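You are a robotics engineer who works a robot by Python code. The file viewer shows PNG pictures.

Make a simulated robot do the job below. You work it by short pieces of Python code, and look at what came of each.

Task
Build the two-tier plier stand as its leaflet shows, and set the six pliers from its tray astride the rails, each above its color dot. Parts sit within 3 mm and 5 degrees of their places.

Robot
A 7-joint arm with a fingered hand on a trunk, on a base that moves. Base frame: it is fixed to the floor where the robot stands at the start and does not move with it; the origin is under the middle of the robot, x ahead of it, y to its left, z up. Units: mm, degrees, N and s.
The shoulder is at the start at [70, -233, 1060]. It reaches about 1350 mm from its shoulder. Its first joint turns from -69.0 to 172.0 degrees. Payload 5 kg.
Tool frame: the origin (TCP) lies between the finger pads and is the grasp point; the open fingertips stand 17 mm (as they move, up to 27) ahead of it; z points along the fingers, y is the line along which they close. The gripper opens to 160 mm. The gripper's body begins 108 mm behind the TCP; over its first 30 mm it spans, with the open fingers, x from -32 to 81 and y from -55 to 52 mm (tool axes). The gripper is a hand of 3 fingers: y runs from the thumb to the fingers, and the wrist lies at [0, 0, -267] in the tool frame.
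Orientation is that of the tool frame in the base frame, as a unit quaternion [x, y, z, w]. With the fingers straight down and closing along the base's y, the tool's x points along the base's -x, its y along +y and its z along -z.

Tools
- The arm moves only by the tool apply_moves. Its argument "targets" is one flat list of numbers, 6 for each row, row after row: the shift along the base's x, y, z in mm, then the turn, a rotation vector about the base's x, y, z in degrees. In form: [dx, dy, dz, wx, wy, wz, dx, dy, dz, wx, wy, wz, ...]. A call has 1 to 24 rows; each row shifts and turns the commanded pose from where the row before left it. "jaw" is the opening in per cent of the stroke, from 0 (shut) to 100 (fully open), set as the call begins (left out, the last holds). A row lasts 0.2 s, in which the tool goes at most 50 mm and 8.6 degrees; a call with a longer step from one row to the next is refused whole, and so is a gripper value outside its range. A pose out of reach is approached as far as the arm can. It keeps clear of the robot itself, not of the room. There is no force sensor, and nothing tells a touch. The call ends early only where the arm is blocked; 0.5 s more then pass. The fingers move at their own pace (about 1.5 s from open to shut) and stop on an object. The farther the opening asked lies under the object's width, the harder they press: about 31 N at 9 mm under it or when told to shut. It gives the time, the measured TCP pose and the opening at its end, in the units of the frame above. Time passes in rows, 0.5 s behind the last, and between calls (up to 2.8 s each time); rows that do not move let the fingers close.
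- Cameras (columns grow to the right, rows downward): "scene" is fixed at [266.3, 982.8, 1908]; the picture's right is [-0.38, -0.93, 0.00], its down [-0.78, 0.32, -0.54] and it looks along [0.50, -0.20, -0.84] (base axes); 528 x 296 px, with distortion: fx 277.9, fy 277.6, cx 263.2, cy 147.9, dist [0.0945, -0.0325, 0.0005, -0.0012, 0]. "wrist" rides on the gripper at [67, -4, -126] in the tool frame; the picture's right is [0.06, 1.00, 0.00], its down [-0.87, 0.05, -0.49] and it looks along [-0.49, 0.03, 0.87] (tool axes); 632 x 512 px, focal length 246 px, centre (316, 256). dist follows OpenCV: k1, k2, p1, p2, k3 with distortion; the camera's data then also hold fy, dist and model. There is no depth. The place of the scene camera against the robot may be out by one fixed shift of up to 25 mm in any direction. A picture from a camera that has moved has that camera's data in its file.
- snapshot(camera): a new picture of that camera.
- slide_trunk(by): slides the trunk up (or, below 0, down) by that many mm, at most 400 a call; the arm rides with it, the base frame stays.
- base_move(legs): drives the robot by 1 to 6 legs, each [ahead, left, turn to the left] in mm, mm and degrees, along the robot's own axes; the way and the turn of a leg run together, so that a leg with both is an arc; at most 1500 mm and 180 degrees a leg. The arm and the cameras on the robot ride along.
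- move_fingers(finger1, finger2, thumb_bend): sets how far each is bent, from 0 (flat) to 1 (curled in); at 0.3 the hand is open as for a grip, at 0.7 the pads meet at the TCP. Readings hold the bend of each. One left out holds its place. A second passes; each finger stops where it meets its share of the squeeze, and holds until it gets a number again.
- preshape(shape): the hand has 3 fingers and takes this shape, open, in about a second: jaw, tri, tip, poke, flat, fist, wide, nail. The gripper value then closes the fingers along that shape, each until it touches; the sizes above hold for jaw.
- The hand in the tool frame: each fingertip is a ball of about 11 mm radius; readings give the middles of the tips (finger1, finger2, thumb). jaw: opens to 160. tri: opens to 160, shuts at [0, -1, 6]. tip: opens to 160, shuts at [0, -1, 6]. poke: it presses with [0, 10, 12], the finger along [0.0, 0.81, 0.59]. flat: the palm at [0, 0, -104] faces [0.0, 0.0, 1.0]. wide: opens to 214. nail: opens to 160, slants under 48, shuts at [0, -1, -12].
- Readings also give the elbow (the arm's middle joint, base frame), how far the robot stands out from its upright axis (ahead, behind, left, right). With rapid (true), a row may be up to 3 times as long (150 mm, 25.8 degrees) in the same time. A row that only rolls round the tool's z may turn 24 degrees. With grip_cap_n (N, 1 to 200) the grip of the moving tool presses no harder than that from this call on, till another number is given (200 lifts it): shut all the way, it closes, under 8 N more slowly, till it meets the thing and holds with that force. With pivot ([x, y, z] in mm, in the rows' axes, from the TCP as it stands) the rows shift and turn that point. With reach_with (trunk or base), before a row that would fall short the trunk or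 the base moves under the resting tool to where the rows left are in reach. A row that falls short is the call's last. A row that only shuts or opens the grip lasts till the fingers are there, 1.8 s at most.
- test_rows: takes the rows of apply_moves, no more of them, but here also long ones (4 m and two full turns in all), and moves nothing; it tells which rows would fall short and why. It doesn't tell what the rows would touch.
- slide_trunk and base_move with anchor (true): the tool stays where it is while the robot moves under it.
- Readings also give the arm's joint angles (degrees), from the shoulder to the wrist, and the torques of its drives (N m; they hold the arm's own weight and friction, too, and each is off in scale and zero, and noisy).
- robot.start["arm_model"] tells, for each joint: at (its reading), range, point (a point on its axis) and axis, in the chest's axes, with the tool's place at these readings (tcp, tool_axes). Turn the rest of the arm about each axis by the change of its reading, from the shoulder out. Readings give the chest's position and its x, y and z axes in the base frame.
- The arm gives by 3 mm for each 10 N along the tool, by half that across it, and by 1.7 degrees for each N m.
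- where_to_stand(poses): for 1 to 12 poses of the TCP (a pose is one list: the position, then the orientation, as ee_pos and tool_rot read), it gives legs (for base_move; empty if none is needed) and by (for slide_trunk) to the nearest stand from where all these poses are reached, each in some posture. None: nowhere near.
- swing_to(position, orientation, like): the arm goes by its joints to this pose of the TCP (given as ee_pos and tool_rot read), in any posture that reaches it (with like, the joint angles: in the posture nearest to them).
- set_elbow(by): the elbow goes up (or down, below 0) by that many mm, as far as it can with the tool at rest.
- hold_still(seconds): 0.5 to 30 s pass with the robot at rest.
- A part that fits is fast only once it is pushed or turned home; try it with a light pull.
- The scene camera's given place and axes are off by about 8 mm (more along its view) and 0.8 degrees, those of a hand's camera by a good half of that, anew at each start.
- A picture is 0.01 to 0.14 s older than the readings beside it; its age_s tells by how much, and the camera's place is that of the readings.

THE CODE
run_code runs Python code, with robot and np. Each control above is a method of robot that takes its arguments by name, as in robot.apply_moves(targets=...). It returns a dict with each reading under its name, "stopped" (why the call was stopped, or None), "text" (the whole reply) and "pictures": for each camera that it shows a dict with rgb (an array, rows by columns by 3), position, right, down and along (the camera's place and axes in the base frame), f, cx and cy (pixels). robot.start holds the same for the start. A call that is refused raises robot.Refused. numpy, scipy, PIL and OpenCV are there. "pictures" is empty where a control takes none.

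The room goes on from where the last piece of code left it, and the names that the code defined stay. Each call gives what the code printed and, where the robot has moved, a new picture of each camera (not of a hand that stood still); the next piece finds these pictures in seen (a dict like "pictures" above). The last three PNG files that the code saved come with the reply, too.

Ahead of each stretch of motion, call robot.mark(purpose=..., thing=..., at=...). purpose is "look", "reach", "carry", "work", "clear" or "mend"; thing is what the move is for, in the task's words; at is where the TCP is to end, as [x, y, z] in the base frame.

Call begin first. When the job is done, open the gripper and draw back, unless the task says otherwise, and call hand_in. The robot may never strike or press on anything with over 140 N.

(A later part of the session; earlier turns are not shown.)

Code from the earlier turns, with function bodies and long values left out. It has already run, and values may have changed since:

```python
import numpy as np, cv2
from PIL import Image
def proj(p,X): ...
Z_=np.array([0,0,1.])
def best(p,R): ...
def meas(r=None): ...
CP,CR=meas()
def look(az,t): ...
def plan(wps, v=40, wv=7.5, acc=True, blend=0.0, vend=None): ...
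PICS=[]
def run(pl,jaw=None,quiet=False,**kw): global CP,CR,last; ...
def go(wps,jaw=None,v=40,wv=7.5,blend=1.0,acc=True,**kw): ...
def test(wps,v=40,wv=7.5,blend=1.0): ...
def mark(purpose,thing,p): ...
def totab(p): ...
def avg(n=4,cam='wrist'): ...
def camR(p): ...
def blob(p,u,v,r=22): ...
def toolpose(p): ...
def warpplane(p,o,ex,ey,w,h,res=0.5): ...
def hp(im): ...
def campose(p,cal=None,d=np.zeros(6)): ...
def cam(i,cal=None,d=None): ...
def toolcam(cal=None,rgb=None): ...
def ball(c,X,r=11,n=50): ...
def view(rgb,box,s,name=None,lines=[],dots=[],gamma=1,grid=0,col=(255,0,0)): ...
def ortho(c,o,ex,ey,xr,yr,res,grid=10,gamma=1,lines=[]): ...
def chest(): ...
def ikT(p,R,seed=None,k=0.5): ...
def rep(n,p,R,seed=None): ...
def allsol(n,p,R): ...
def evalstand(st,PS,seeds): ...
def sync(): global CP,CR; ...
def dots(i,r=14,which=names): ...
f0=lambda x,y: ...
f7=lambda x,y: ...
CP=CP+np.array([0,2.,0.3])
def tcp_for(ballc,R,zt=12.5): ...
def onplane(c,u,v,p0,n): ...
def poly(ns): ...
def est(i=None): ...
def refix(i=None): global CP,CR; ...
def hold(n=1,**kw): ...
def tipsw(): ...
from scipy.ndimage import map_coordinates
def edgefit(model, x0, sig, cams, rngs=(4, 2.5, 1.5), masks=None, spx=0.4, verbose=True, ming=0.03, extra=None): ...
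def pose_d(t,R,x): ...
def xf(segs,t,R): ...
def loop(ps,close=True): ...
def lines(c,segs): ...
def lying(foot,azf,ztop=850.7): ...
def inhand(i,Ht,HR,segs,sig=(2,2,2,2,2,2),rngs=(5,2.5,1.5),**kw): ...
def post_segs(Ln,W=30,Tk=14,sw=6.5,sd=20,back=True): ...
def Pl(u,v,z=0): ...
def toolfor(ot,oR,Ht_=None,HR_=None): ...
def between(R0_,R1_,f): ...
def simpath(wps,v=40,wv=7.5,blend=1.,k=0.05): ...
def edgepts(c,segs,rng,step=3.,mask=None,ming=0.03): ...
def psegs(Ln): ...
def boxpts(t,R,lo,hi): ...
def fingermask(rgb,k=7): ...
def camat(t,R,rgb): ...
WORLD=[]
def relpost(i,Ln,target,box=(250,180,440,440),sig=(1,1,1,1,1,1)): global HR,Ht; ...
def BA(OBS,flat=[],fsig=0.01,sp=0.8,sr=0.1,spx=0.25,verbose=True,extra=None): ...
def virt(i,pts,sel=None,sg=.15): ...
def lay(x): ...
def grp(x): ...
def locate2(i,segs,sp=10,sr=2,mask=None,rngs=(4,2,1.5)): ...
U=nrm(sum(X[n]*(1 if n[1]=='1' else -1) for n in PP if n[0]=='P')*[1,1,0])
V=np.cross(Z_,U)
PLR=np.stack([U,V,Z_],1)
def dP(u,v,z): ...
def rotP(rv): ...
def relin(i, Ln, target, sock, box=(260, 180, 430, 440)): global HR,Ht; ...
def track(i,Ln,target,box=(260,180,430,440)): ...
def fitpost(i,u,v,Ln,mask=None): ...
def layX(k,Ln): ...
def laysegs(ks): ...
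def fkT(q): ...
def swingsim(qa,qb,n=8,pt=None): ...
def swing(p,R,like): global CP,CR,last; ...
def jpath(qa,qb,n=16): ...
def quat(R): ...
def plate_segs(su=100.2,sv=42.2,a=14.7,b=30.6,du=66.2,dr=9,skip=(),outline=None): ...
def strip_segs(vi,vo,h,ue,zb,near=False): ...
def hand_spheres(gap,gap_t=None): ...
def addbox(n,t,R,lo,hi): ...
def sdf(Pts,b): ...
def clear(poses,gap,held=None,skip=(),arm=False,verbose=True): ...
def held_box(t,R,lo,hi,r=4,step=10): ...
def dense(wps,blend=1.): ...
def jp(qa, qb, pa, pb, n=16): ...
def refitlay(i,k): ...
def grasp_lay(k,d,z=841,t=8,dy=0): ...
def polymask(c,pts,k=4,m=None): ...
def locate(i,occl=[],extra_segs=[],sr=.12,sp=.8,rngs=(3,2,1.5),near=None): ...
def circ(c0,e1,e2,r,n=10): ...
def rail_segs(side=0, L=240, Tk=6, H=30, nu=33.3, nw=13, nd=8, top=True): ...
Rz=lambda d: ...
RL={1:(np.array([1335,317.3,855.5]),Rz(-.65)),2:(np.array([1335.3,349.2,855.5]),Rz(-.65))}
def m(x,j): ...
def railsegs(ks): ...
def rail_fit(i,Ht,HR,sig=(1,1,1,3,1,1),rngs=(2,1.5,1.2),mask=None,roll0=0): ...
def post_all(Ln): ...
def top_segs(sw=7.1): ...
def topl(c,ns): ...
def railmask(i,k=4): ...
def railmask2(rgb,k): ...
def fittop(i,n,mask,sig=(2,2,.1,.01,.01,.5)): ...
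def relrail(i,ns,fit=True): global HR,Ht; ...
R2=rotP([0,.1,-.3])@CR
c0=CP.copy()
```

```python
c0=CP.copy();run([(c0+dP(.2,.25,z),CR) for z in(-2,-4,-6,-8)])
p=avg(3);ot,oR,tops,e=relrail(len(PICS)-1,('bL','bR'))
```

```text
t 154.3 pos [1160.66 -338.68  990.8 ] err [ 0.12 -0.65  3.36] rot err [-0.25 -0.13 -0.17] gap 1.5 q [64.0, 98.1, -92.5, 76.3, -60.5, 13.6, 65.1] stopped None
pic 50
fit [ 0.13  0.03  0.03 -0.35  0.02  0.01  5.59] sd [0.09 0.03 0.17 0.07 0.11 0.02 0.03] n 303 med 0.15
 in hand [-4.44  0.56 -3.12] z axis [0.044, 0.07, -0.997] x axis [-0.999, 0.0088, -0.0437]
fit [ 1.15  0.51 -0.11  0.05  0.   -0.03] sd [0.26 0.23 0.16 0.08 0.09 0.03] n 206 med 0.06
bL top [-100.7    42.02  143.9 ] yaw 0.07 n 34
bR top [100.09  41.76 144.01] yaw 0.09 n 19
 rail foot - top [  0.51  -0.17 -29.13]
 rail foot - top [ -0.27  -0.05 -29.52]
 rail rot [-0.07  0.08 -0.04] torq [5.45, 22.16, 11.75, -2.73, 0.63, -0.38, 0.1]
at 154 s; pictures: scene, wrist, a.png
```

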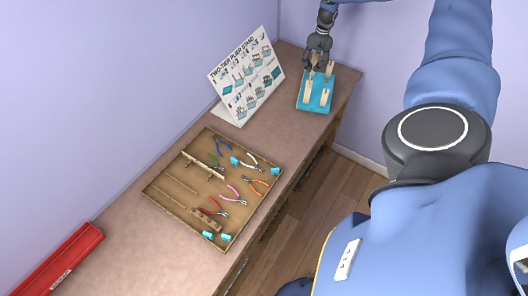

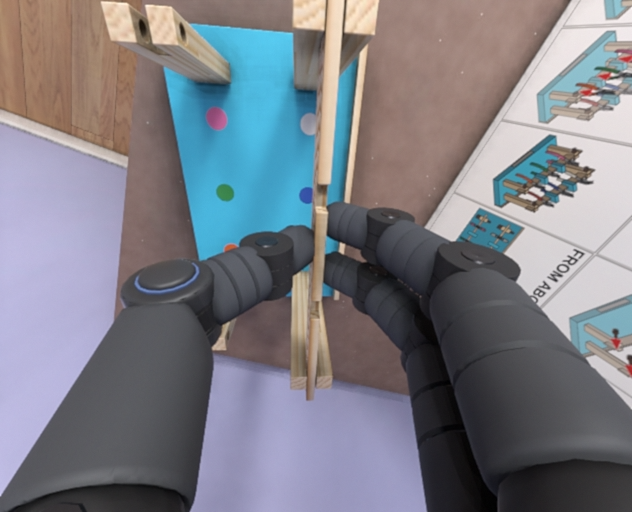

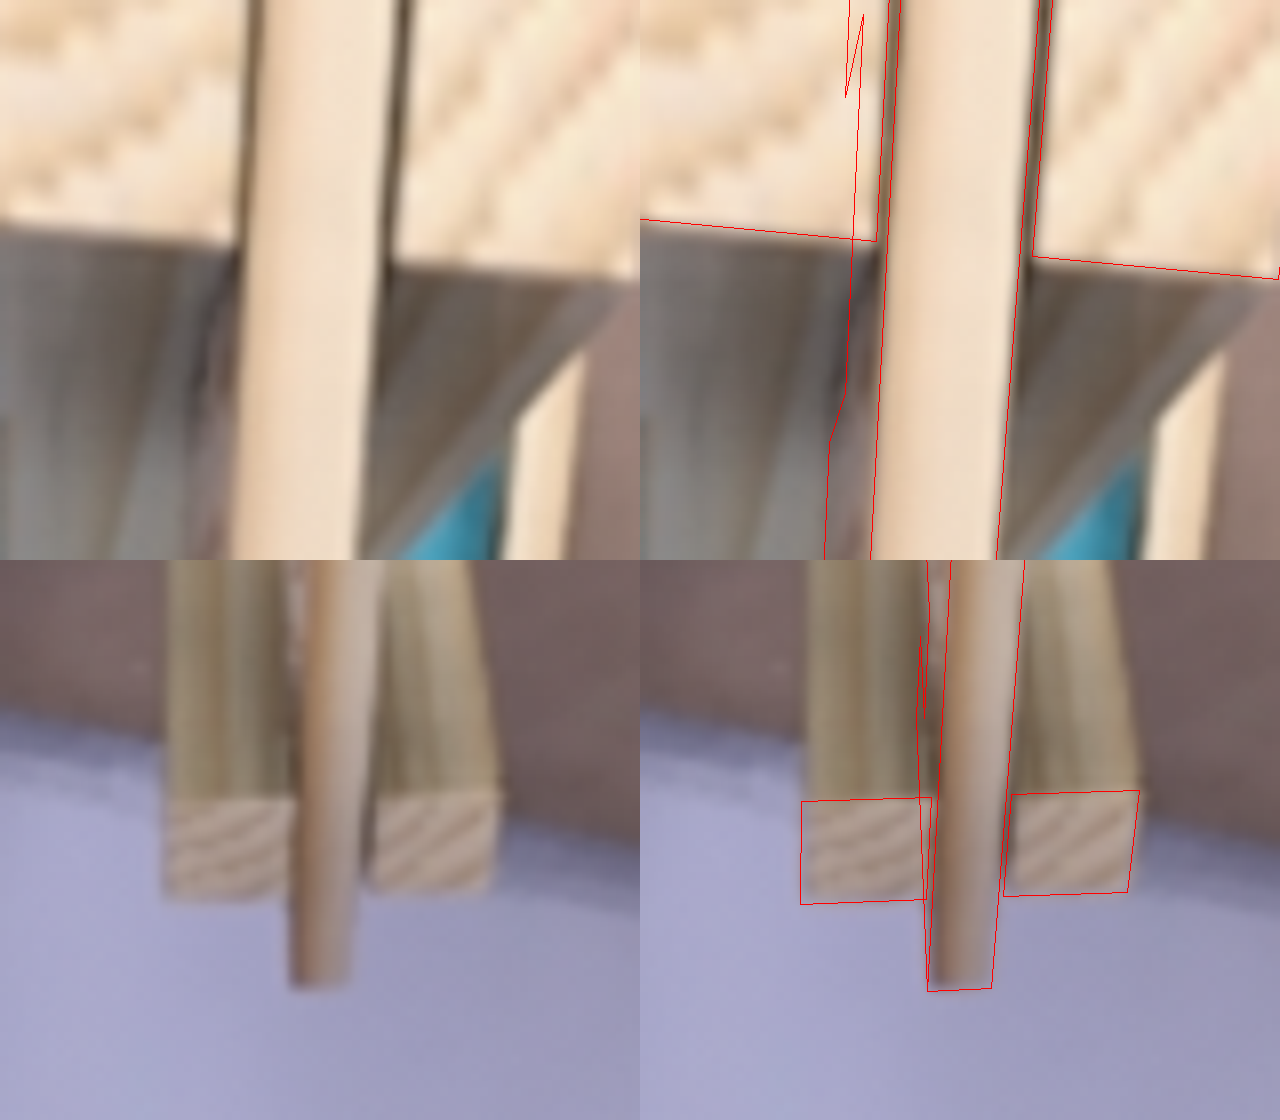

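```python
addbox('rB',Pl(0,42,144),PLR,(-120,-3,-30),(120,3,0));WORLD.append(boxpts(Pl(0,42,144),PLR,(-120,-3,-30),(120,3,0)))
mark('clear','the back rail',CP+Z_*45)
run([(CP+Z_*2.5,CR)]*2,jaw=13);sync()
rt,rR=RL[1];Rg=look(-.6,-3);Pg=tcp_for(rt-rR[:,0]*4+rR[:,1]*.5-Z_*8,Rg,5.5)
wp=[(CP+Z_*35,CR),([1130,-150,1045],between(Rg,CR,.8)),([1260,230,950],between(Rg,CR,.1)),(Pg+Z_*30,Rg)]
clear(dense(wp,.5),20)
pl=plan(wp,45,8,True,.5);run(pl[:3]);mark('reach','the front rail',Pg);run(pl[3:])
p=avg(3);i=len(PICS)-1;c=cam(i)
x=edgefit(lambda x,j:xf(rail_segs(0,240,5.6),*pose_d(rt,rR,np.r_[x[:3],0,0,x[3]])),np.zeros(4),[2,2,.5,1],[c],masks=[fingermask(c['rgb'])],rngs=(5,2,1.5))
RL[1]=pose_d(rt,rR,np.r_[x[:3],0,0,x[3]]);print(last['fingertips'])
view(p['rgb'],(160,0,480,420),3.2,'a.png',lines=lines(cam(i),xf(rail_segs(-1),*RL[1])),gamma=.7)
```

```text
t 155.2 pos [1160.87 -337.85  988.9 ] err [ 0.32  0.18 -1.04] rot err [-0.22  0.02 -0.2 ] gap 19.0 q [64.0, 98.1, -92.4, 76.5, -60.6, 13.5, 65.1] stopped None
clear 77 {'tray': (24.1, 76, [-15.0, 21.0, 6.0]), 'bL': (23.6, 11, [0.0, -22.0, 4.0]), 'rB': (6.2, 0, [-15.0, 21.0, 6.0])}
t 156.3 pos [1147.78 -271.23 1029.7 ] err [-1.98 -0.97 -1.79] rot err [ 0.06 -0.12  0.34] gap 21.1 q [68.3, 102.0, -91.3, 88.3, -65.0, 8.5, 66.2] stopped None
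t 160.0 pos [1330.72  315.69  883.7 ] err [-0.64 -1.67  0.82] rot err [0.43 0.34 0.07] gap 21.1 q [67.0, 53.8, -89.5, 94.5, -74.3, -12.3, 52.4] stopped None
pic 51
fit [-0.37  0.54 -0.51  0.05] sd [0.15 0.03 0.31 0.02] n 219 med 0.1
[[15.1, 19.8, 6.2], [-14.9, 21.0, 5.8], [0.2, -22.3, 4.9]]
at 160 s; pictures: scene, wrist, a.png
```

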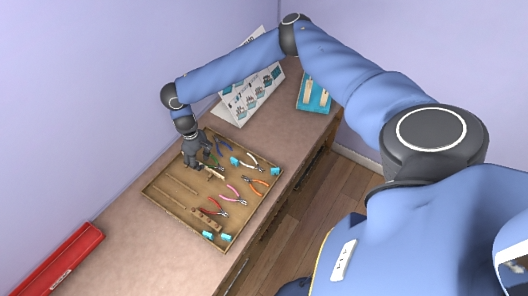

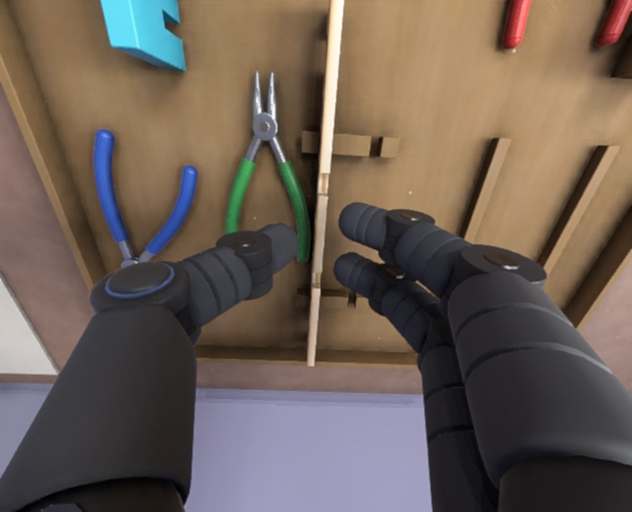

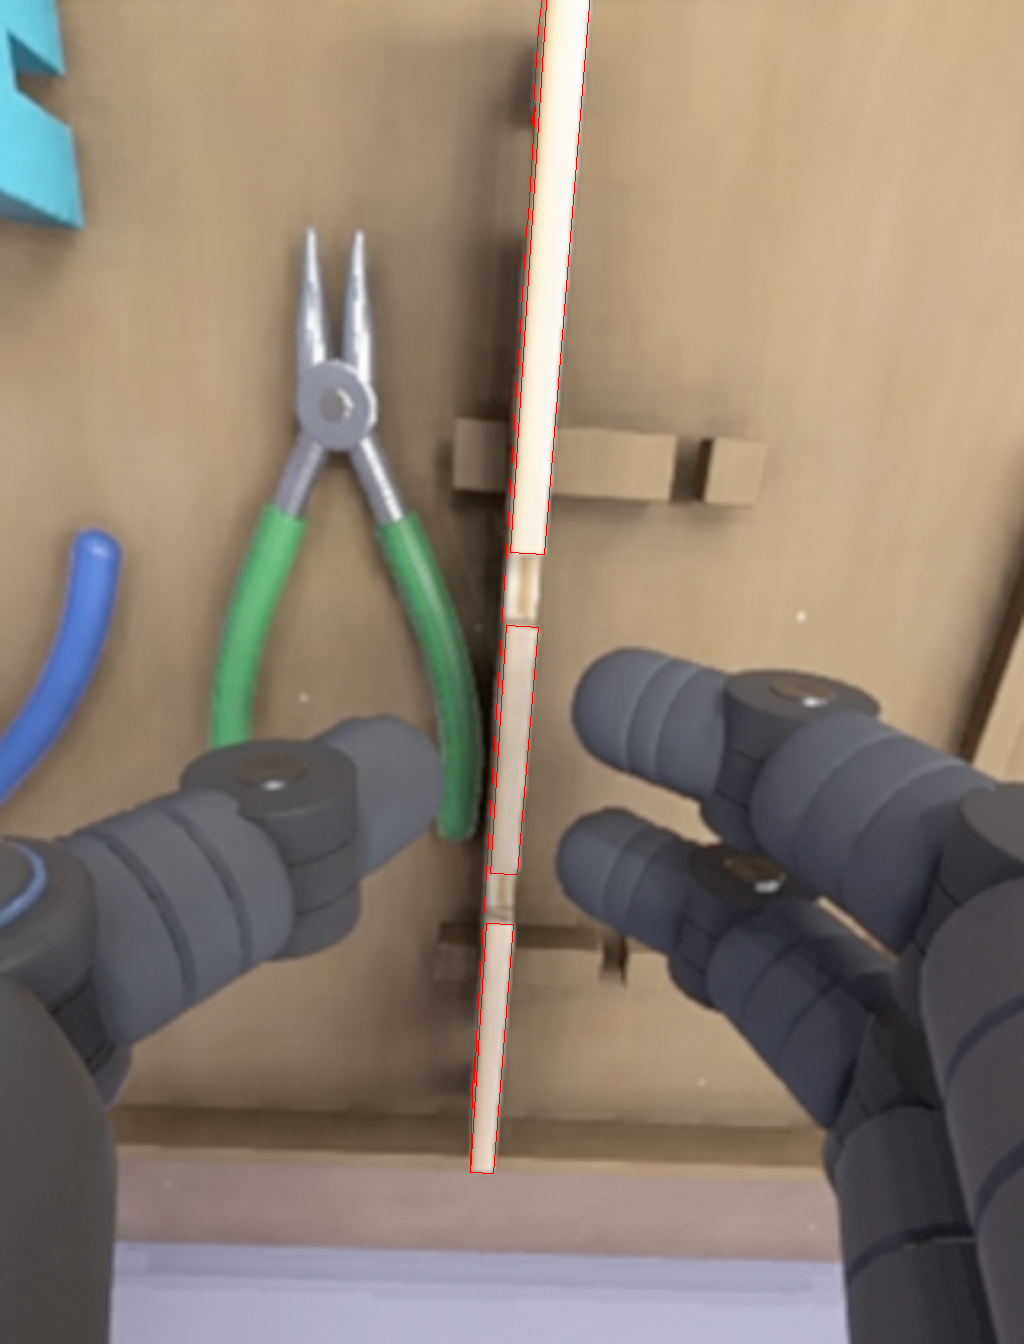

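```python
refix();rt,rR=RL[1];Pg=tcp_for(rt-rR[:,0]*3.5+rR[:,1]*.2-Z_*7.5,Rg,5.5)
go([(Pg,Rg)],v=12);hold(2,jaw=0);print(last['fingertips'],last['finger_gap'])
tt,RT=meas();Ht,HR=RT.T@(rt-tt),RT.T@rR
mark('carry','the front rail',Pl(0,-42,105))
go([(CP+Z_*45,CR)],v=14);print(last['fingertips'])
p=avg(3);i=len(PICS)-1
Ht,HR=inhand(i,Ht,HR,rail_segs(0,240,5.6),sig=(2,2,2,1,2,2),rngs=(6,3,1.5));H1=(Ht,HR)
Ht,HR=rail_fit(i,Ht,HR,roll0=-2.5)
Image.fromarray(np.hstack([view(PICS[i]['rgb'],(290,100,360,410),5,lines=l,gamma=.7) for l in([],lines(toolcam(),xf(rail_segs(-1),Ht,HR)))])).save('a.png')
```

```text
refix [-0.74 -1.86  0.74] [0.42 0.31 0.08]
t 161.3 pos [1331.46  318.71  852.2 ] err [-0.03  1.11 -0.67] rot err [ 0.1   0.08 -0.03] gap 21.1 q [65.7, 52.3, -91.1, 92.0, -71.6, -13.3, 51.3] stopped None
t 163.4 pos [1332.76  318.66  853.2 ] err [1.28 1.06 0.33] rot err [ 0.03 -0.14 -0.03] gap 3.6 q [65.6, 52.5, -91.1, 92.2, -71.4, -13.4, 51.2] stopped None
[[14.4, 8.1, 5.1], [-14.9, 8.8, 6.0], [0.5, -13.9, 3.4]] 3.6
t 164.7 pos [1332.06  317.81  897.8 ] err [ 0.57  0.21 -0.07] rot err [-0.14 -0.32  0.08] gap 3.2 q [68.9, 53.8, -91.2, 95.5, -74.5, -12.3, 53.8] stopped None
[[14.4, 8.1, 5.1], [-14.9, 8.8, 6.0], [0.5, -13.9, 3.4]]
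pic 52
fit [ 0.61 -1.13  2.72 -0.17  1.31 -0.53] sd [0.12 0.02 0.31 0.99 0.15 0.02] n 213 med 0.14
 in hand [-2.33 -2.39 -4.52] [ -0.69 178.44   0.31]
fit [-0.33 -0.03  1.06  0.45  0.51  0.02  5.47] sd [0.17 0.02 0.46 0.06 0.23 0.02 0.04] n 320 med 0.12
 in hand [-1.97 -2.42 -5.57] z axis [0.018, -0.004, -1.0] x axis [-0.9998, -0.0072, -0.0183]
at 165 s; pictures: scene, wrist, a.png
```

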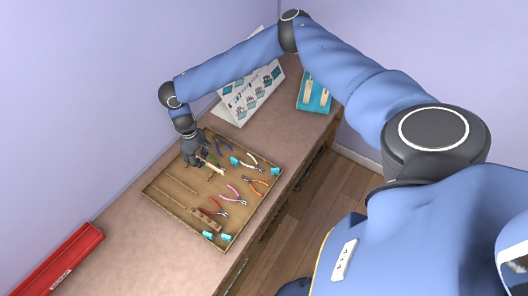

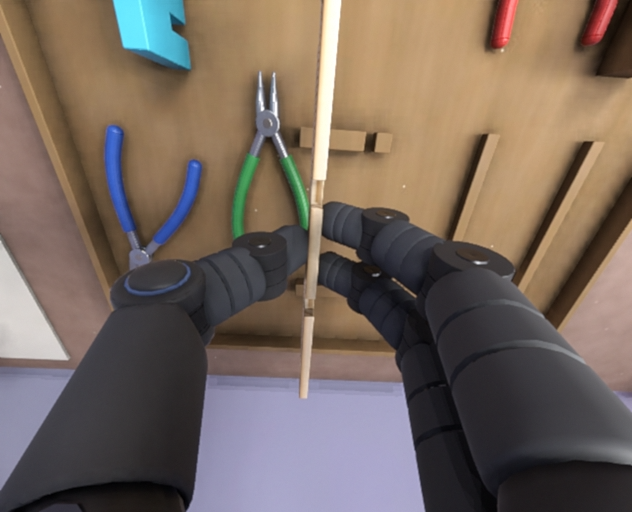

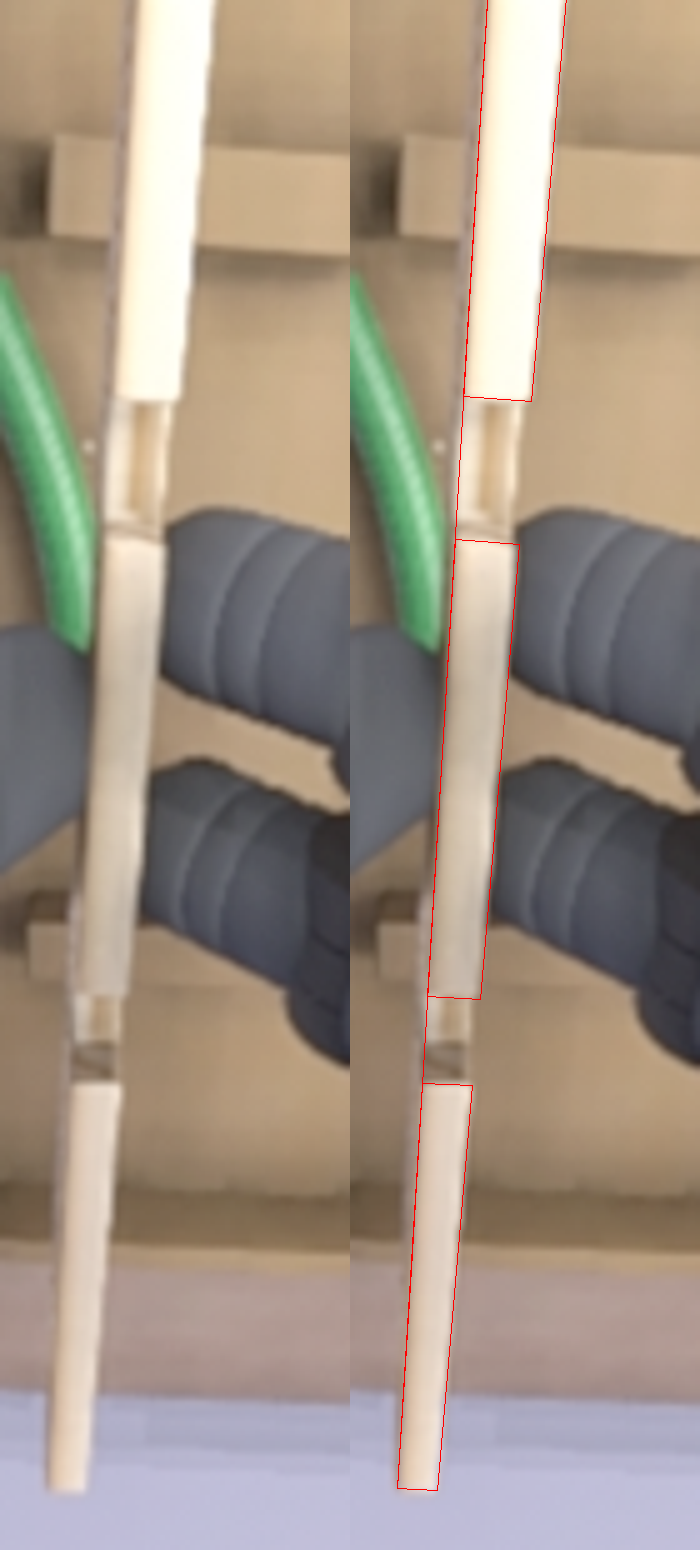

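```python
import matplotlib
def railprof(i,Ht,HR,xr=(-85,-20)):
    tc=toolcam();im=PICS[i]['rgb'].astype(float);xs=np.linspace(*xr,60);out=[]
    for y in np.arange(-7,-1,.25):
        uv=proj(tc,Ht+np.c_[xs,np.full(60,y),np.full(60,-30)]@HR.T)
        out.append([y,*[map_coordinates(im[...,k],[uv[:,1],uv[:,0]],order=3).mean() for k in range(3)]])
    return np.array(out)
print(railprof(52,Ht,HR).round(0).astype(int)[:,1:].T);print(np.arange(-7,-1,.25))
print(railprof(52,Ht,HR,(40,88)).round(0).astype(int)[:,1:].T)
```

```text
Traceback (most recent call last):
  File "code89", line 2, in <module>
    import matplotlib
ModuleNotFoundError: No module named 'matplotlib'
at 165 s; pictures: none, as the robot has not moved
```

```python
def railprof(i,Ht,HR,xr=(-85,-20)):
    tc=toolcam();im=PICS[i]['rgb'].astype(float);xs=np.linspace(*xr,60);out=[]
    for y in np.arange(-7,-1,.25):
        uv=proj(tc,Ht+np.c_[xs,np.full(60,y),np.full(60,-30)]@HR.T)
        out.append([y,*[map_coordinates(im[...,k],[uv[:,1],uv[:,0]],order=3).mean() for k in range(3)]])
    return np.array(out)
print(np.arange(-7,-1,.25))
print(railprof(52,Ht,HR).round(0).astype(int)[:,1:].T)
print(railprof(52,Ht,HR,(40,88)).round(0).astype(int)[:,1:].T)
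```

```text
[-7.   -6.75 -6.5  -6.25 -6.   -5.75 -5.5  -5.25 -5.   -4.75 -4.5  -4.25 -4.   -3.75 -3.5  -3.25 -3.   -2.75 -2.5  -2.25 -2.   -1.75 -1.5  -1.25]
[[149 150 151 152 153 154 155 156 155 153 150 145 141 141 148 164 188 215 236 247 251 251 250 249]
 [131 131 131 131 131 131 131 130 130 128 125 120 117 116 122 137 160 186 208 222 229 233 236 238]
 [ 95  94  95  95  95  96  96  98  99 100 101  99  98  98 102 114 132 154 172 184 191 195 200 204]]
[[111 111 111 111 111 110 111 112 115 119 123 127 129 131 133 137 144 152 159 166 170 174 176 177]
 [ 88  88  88  88  88  88  88  90  93  97 101 105 107 109 111 115 121 128 135 141 146 149 151 152]
 [ 66  67  67  67  67  68  70  73  77  82  87  91  94  95  96  98 103 109 114 119 123 126 128 129]]
at 165 s; pictures: none, as the robot has not moved
```

```python
Ht,HR=pose_d(Ht,HR,np.array([0,0,0,-3.4,0,0]))
def rail_fit(i,Ht,HR,sig=(1,1,1,3,1,1),rngs=(2,1.5,1.2),mask=None,roll0=0):
    c=toolcam(rgb=PICS[i]['rgb']);m=fingermask(c['rgb'],5) if mask is None else mask
    sig=list(sig);sig[3]=.01
    def mod(x,j): return xf(rail_segs(0,240,x[6]),*pose_d(Ht,HR,x))
    x=edgefit(mod,[0,0,0,0,0,0,5.55],[*sig,.1],[c],rngs,masks=[m],ming=.02)
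    t,R=pose_d(Ht,HR,x);print(' in hand',t,'z axis',np.round(R[:,2],3).tolist(),'x axis',np.round(R[:,0],4).tolist());return t,R
Ht,HR=rail_fit(52,Ht,HR)
Pp,Rp=toolfor(Pl(0,-42,106+30+8),PLR);print(Pp)
hb=held_box(Ht,HR,(-120,-3,-30),(120,3,0),r=3)
wp=[([1220,220,975],between(CR,Rp,.2)),([1020,-80,1025],between(CR,Rp,.9)),(Pp+Z_*20-U*70-V*8,Rp),(Pp,Rp)]
o=clear(dense(wp),2,hb);clear([(Pp-Z_*38,Rp)],20);test(wp+[(Pp-Z_*42,Rp)])
assert min(v[0] for v in o.values())>6
go(wp,v=42,wv=7)
p=avg(4);ot,oR,tops,e=relrail(len(PICS)-1,('fL','fR'))
```

```text
fit [-0.07 -0.02  0.19 -0.    0.08  0.    5.48] sd [0.17 0.04 0.44 0.01 0.23 0.02 0.04] n 233 med 0.13
 in hand [-1.9  -2.42 -5.76] z axis [0.016, 0.055, -0.998] x axis [-0.9998, -0.0073, -0.0169]
[1086.13 -367.1   987.9 ]
clear 83 {'tray': (32.9, 0, 'held'), 'bL': (31.6, 58, 'held'), 'fR': (8.0, 82, 'held'), 'fL': (8.0, 82, 'held'), 'rB': (31.9, 82, [-15.0, 41.0, -27.0])}
clear 1 {'rB': (14.7, 0, [-15.0, 52.0, -47.0])}
24 every row is in reach
fingertips at the last pose, as now bent (base frame): [[1095.0, 332.0, 941.0], [1119.0, 315.0, 940.0], [1094.0, 305.0, 941.0]]
t 170.3 pos [1089.54 -364.81  986.2 ] err [ 3.41  2.29 -1.7 ] rot err [-0.26  0.04  0.29] gap 3.3 q [63.5, 104.0, -96.4, 81.3, -56.3, 12.3, 63.2] stopped None
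pic 53
fit [-0.1   0.01 -0.12 -0.    0.15 -0.9   5.31] sd [0.09 0.02 0.16 0.01 0.16 0.02 0.03] n 229 med 0.14
 in hand [-1.8  -2.42 -5.64] z axis [0.014, 0.055, -0.998] x axis [-0.9996, -0.0231, -0.0152]
fit [ 0.13  0.17 -0.32  0.02  0.03  0.03] sd [0.27 0.21 0.16 0.07 0.1  0.04] n 210 med 0.07
fL top [-100.72  -42.25  105.94] yaw 0.54 n 48
fR top [100.22 -42.18 106.  ] yaw 0.05 n 17
 rail foot - top [-0.5   4.56  5.79]
 rail foot - top [-1.45  2.54  6.06]
 rail rot [-0.15 -0.09 -0.56] torq [4.15, 27.21, 15.05, -2.69, 0.71, -0.44, 0.19]
at 170 s; pictures: scene, wrist, a.png
```

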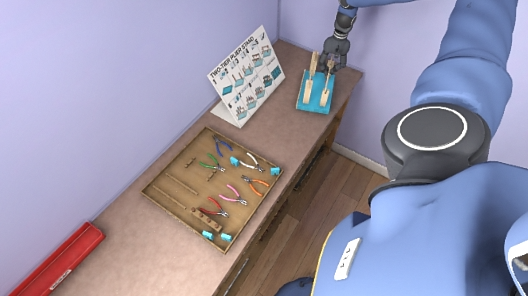

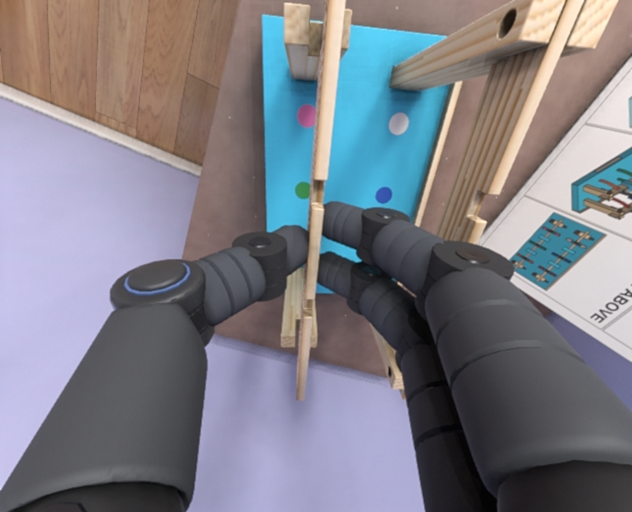

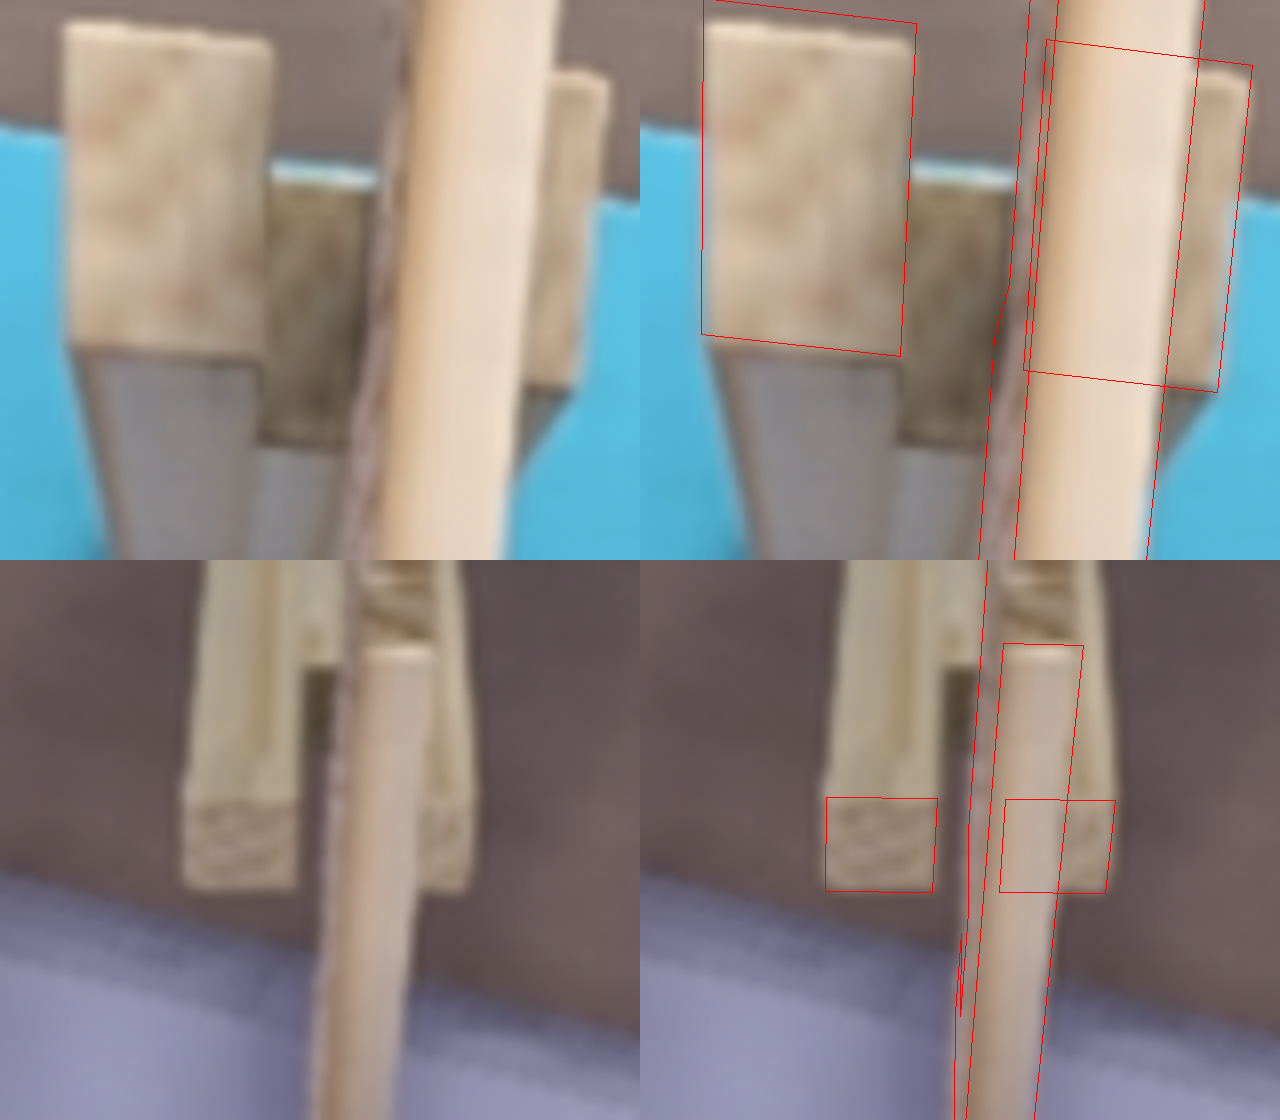

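```python
Ht,HR=rail_fit(53,Ht,HR,sig=(.5,1,.5,1,.5,1));refix(53)
Pp,Rp=toolfor(Pl(0,-42.2,106+30+2),PLR)
go([(Pp,Rp)],v=3)
p=avg(4);ot,oR,tops,e=relrail(len(PICS)-1,('fL','fR'))
```

```text
fit [ 0.05  0.   -0.21 -0.   -0.12 -0.03  5.32] sd [0.14 0.04 0.33 0.01 0.31 0.04 0.04] n 232 med 0.14
 in hand [-1.86 -2.43 -5.44] z axis [0.016, 0.055, -0.998] x axis [-0.9996, -0.0234, -0.0174]
refix [ 2.79  2.23 -2.  ] [-0.27  0.06  0.34]
t 172.3 pos [1083.99 -368.64  982.7 ] err [-1.92 -1.45  0.48] rot err [-0.07  0.18 -0.13] gap 2.4 q [63.2, 104.0, -96.8, 80.9, -55.8, 13.0, 62.4] stopped None
pic 54
fit [-0.   -0.25  0.02 -0.    0.12 -0.58  5.31] sd [0.09 0.03 0.17 0.01 0.17 0.03 0.03] n 221 med 0.16
 in hand [-1.85 -2.68 -5.46] z axis [0.014, 0.055, -0.998] x axis [-0.9993, -0.0336, -0.0158]
fit [ 0.11 -0.61  0.27  0.01  0.01 -0.04] sd [0.26 0.21 0.18 0.07 0.1  0.04] n 208 med 0.05
fL top [-100.71  -42.13  105.96] yaw 0.22 n 36
fR top [100.41 -42.23 106.  ] yaw -0.02 n 16
 rail foot - top [ 1.66 -1.35  3.26]
 rail foot - top [ 0.52 -3.75  2.92]
 rail rot [-0.22  0.09 -0.72] torq [2.77, 27.18, 14.28, -3.76, 0.74, -0.5, 0.27]
at 172 s; pictures: scene, wrist, a.png
```

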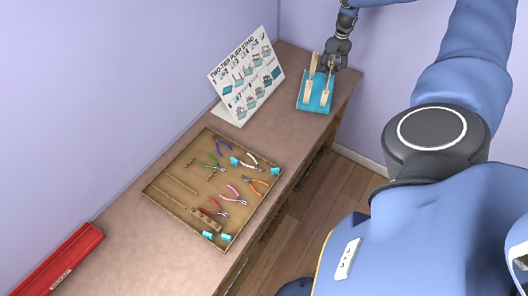

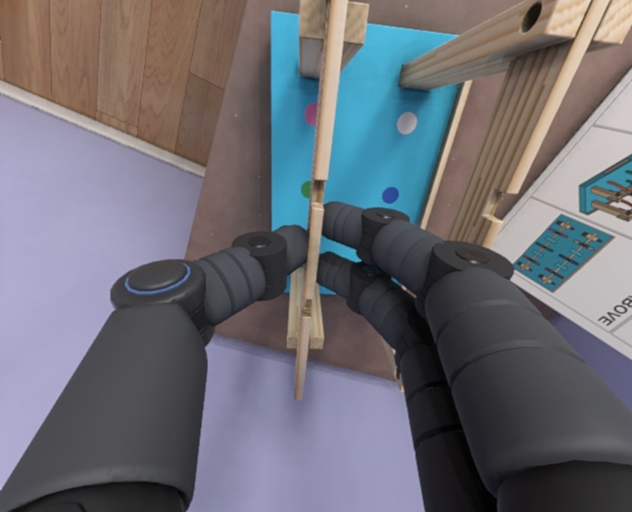

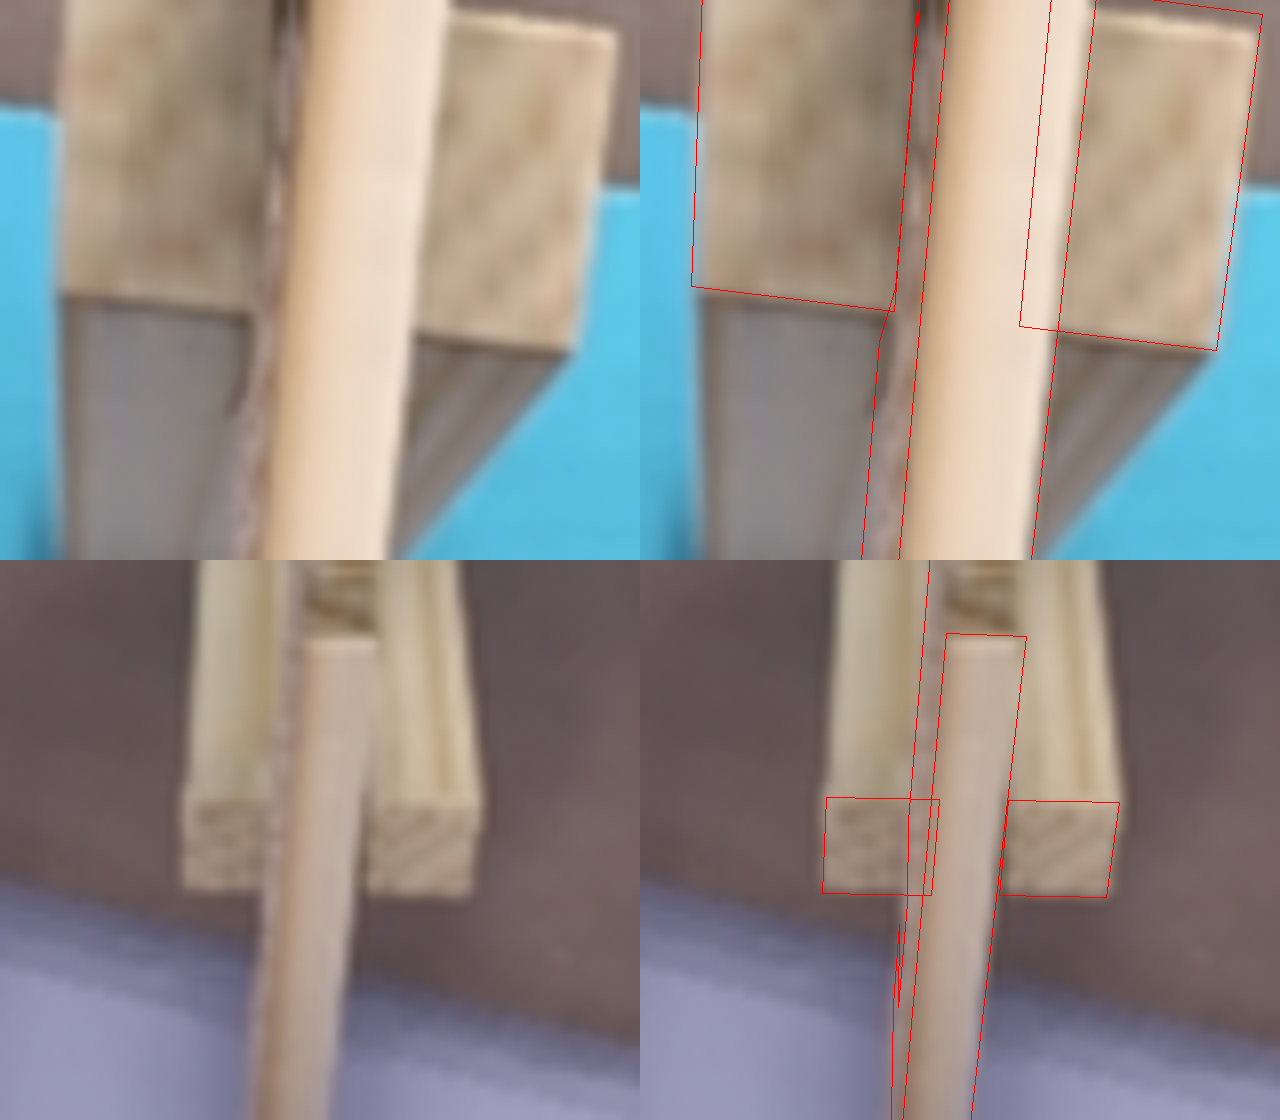

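```python
print(last['fingertips'],last['bend'])
c0=CP.copy();R2=rotP([0,0,.69])@CR
run([(c0+dP(-.9,2.3,z),R2) for z in(-.3,-1,-1.5)]);print(last['fingertips'],last['bend'])
p=avg(4);ot,oR,tops,e=relrail(len(PICS)-1,('fL','fR'))
```

```text
[[15.3, 8.9, 6.3], [-15.1, 6.6, 6.0], [0.5, -13.9, 3.4]] [0.71, 0.71, 0.68]
t 173.2 pos [1085.89 -366.06  982.8 ] err [-1.88 -0.49  2.08] rot err [-0.08  0.17 -0.35] gap 2.4 q [63.0, 103.8, -96.6, 80.8, -56.0, 12.9, 62.0] stopped None
[[15.3, 8.9, 6.3], [-15.1, 6.6, 6.0], [0.5, -13.9, 3.4]] [0.71, 0.71, 0.68]
pic 55
fit [-0.   -0.01  0.02 -0.    0.02  0.02  5.31] sd [0.09 0.03 0.17 0.01 0.17 0.02 0.03] n 223 med 0.15
 in hand [-1.85 -2.68 -5.48] z axis [0.014, 0.055, -0.998] x axis [-0.9993, -0.0333, -0.0154]
fit [ 0.91 -0.4   0.42  0.03 -0.02  0.  ] sd [0.26 0.2  0.17 0.07 0.1  0.04] n 210 med 0.03
fL top [-100.92  -41.62  105.95] yaw -0.12 n 36
fR top [100.21 -42.5  106.  ] yaw -0.0 n 17
 rail foot - top [ 0.88 -0.06  3.06]
 rail foot - top [-0.26  0.34  2.54]
 rail rot [-0.18  0.14 -0.14] torq [4.49, 26.6, 14.34, -3.8, 0.92, -0.47, 0.36]
at 173 s; pictures: scene, wrist, a.png
```

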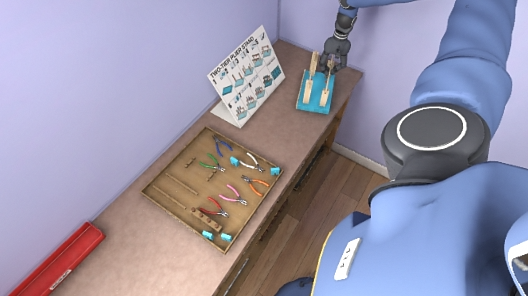

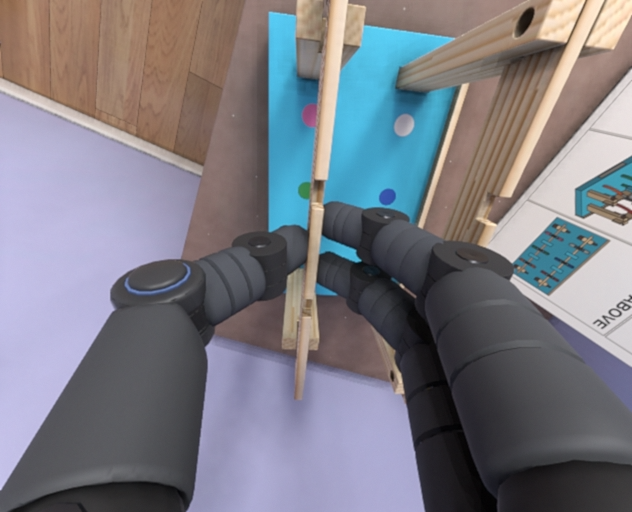

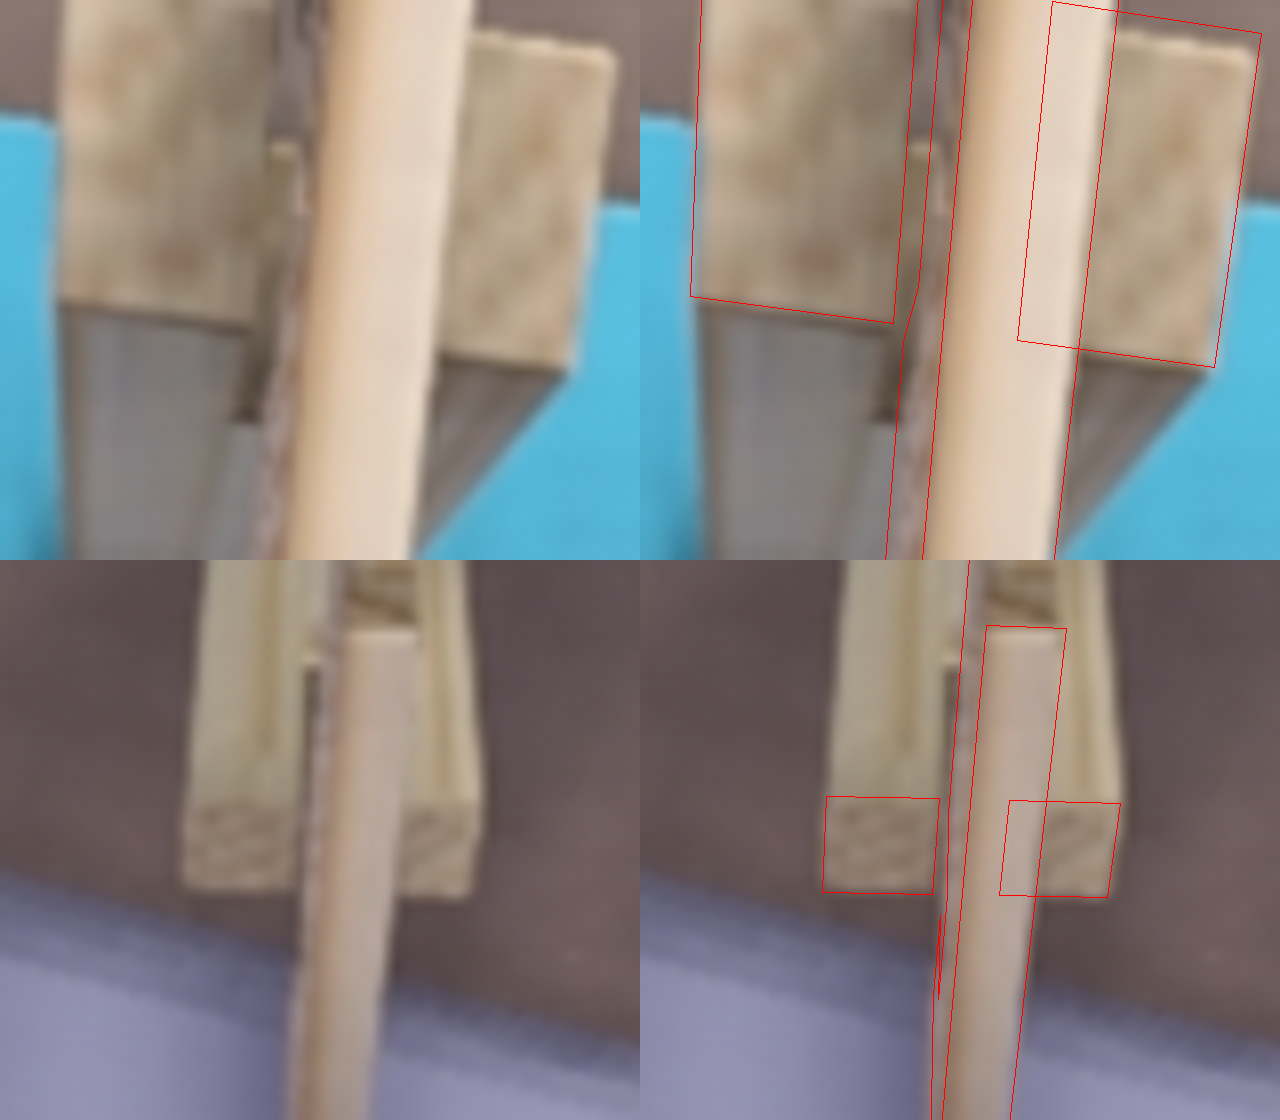

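```python
go([(CP+dP(-.1,-.15,-9),CR)],v=3)
p=avg(3);ot,oR,tops,e=relrail(len(PICS)-1,('fL','fR'))
e=np.array(e)
if np.abs(e[:,1]).max()<.8 and e[:,2].max()<-4:
    go([(CP+dP(0,-e[:,1].mean(),-10),CR)],v=3.5)
    p=avg(3);ot,oR,tops,e=relrail(len(PICS)-1,('fL','fR'))
```

```text
t 174.5 pos [1085.33 -366.52  974.4 ] err [-2.27 -0.99  2.68] rot err [-0.17  0.1  -0.35] gap 2.4 q [62.7, 103.4, -97.4, 80.6, -54.8, 13.1, 62.4] stopped None
pic 56
fit [-0.04  0.02  0.06 -0.    0.09 -0.03  5.31] sd [0.09 0.03 0.17 0.01 0.17 0.02 0.03] n 224 med 0.18
 in hand [-1.81 -2.66 -5.54] z axis [0.012, 0.055, -0.998] x axis [-0.9993, -0.0338, -0.0139]
fit [ 0.27  0.05 -0.23 -0.01  0.01  0.04] sd [0.25 0.19 0.16 0.07 0.1  0.04] n 214 med 0.05
fL top [-100.9   -41.6   105.94] yaw -0.16 n 33
fR top [100.02 -42.25 106.  ] yaw -0.12 n 16
 rail foot - top [ 0.33 -0.3  -5.35]
 rail foot - top [-0.59 -0.17 -5.94]
 rail rot [-0.22  0.15 -0.15] torq [3.97, 27.95, 14.54, -3.87, 0.73, -0.4, 0.3]
t 175.8 pos [1085.79 -365.14  961.5 ] err [-2.03  0.31 -0.22] rot err [-0.17  0.1  -0.35] gap 2.7 q [62.4, 102.8, -98.5, 80.3, -53.4, 13.2, 62.8] stopped None
pic 57
fit [-0.05 -0.21  0.08 -0.    0.01 -0.32  5.35] sd [0.09 0.03 0.17 0.01 0.17 0.02 0.03] n 230 med 0.17
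 in hand [-1.75 -2.85 -5.63] z axis [0.012, 0.055, -0.998] x axis [-0.9991, -0.0394, -0.014]
fit [ 0.21 -0.53  0.81  0.01  0.05 -0.02] sd [0.22 0.16 0.14 0.05 0.1  0.03] n 225 med 0.08
fL top [-100.51  -41.    105.92] yaw -0.14 n 35
fR top [100.17 -43.34 106.  ] yaw -0.16 n 17
 rail foot - top [ -1.24  -0.44 -16.56]
 rail foot - top [ -1.92   0.13 -17.26]
 rail rot [-0.21  0.18 -0.51] torq [4.09, 26.86, 13.12, -3.9, 0.89, -0.26, 0.12]
at 176 s; pictures: scene, wrist, a.png
```

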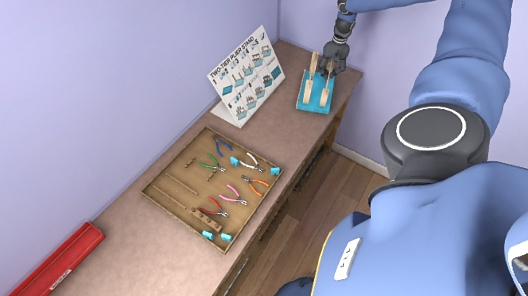

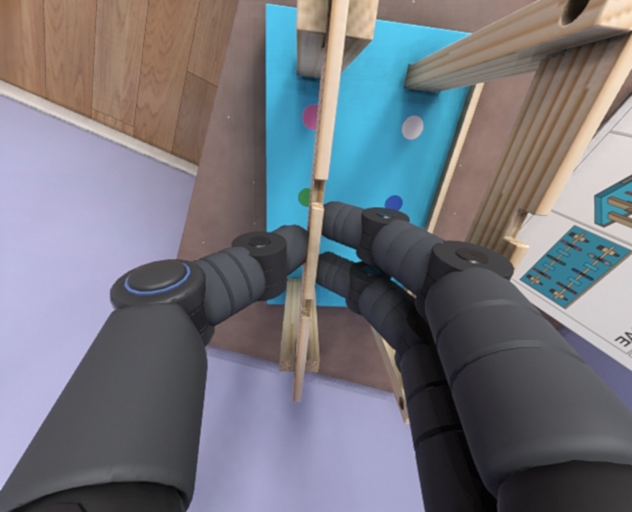

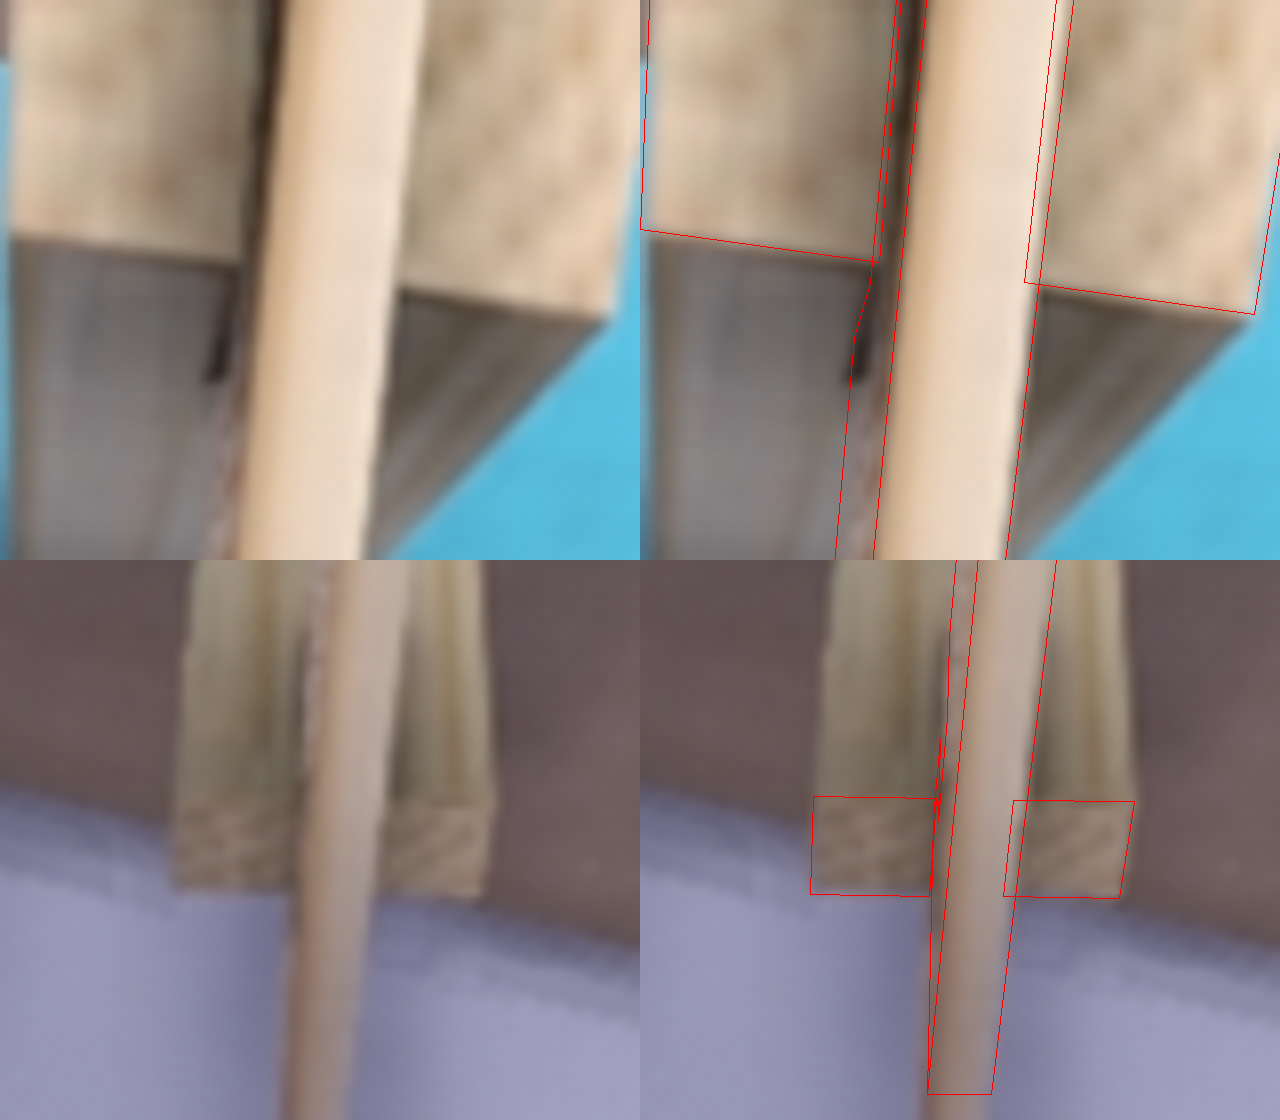

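```python
Ht,HR=rail_fit(57,Ht,HR,sig=(2,1,2,1,2,1),rngs=(5,3,1.5))
ot,oR,tops,e=relrail(57,('fL','fR'),False)
Image.fromarray(np.hstack([view(PICS[i]['rgb'],(270,150,350,415),5,lines=l,gamma=.8) for i,l in((56,[]),(57,[]),(57,lines(toolcam(),xf(rail_segs(-1),Ht,HR))))])).save('b.png')
```

```text
fit [ 0.42  0.07 -1.35 -0.   -2.12 -0.27  5.51] sd [0.17 0.05 0.43 0.01 0.23 0.03 0.04] n 230 med 0.16
 in hand [-2.19 -2.87 -4.29] z axis [0.049, 0.056, -0.997] x axis [-0.9978, -0.042, -0.0511]
fit [ 0.21 -0.53  0.81  0.01  0.05 -0.02] sd [0.22 0.16 0.14 0.05 0.1  0.03] n 225 med 0.08
fL top [-100.51  -41.    105.92] yaw -0.14 n 35
fR top [100.18 -43.34 106.  ] yaw -0.16 n 16
 rail foot - top [  0.35   0.07 -21.59]
 rail foot - top [ -0.46  -0.27 -14.9 ]
 rail rot [-0.22 -1.94 -0.77] torq [4.09, 26.86, 13.12, -3.9, 0.89, -0.26, 0.12]
at 176 s; pictures: a.png, b.png
```

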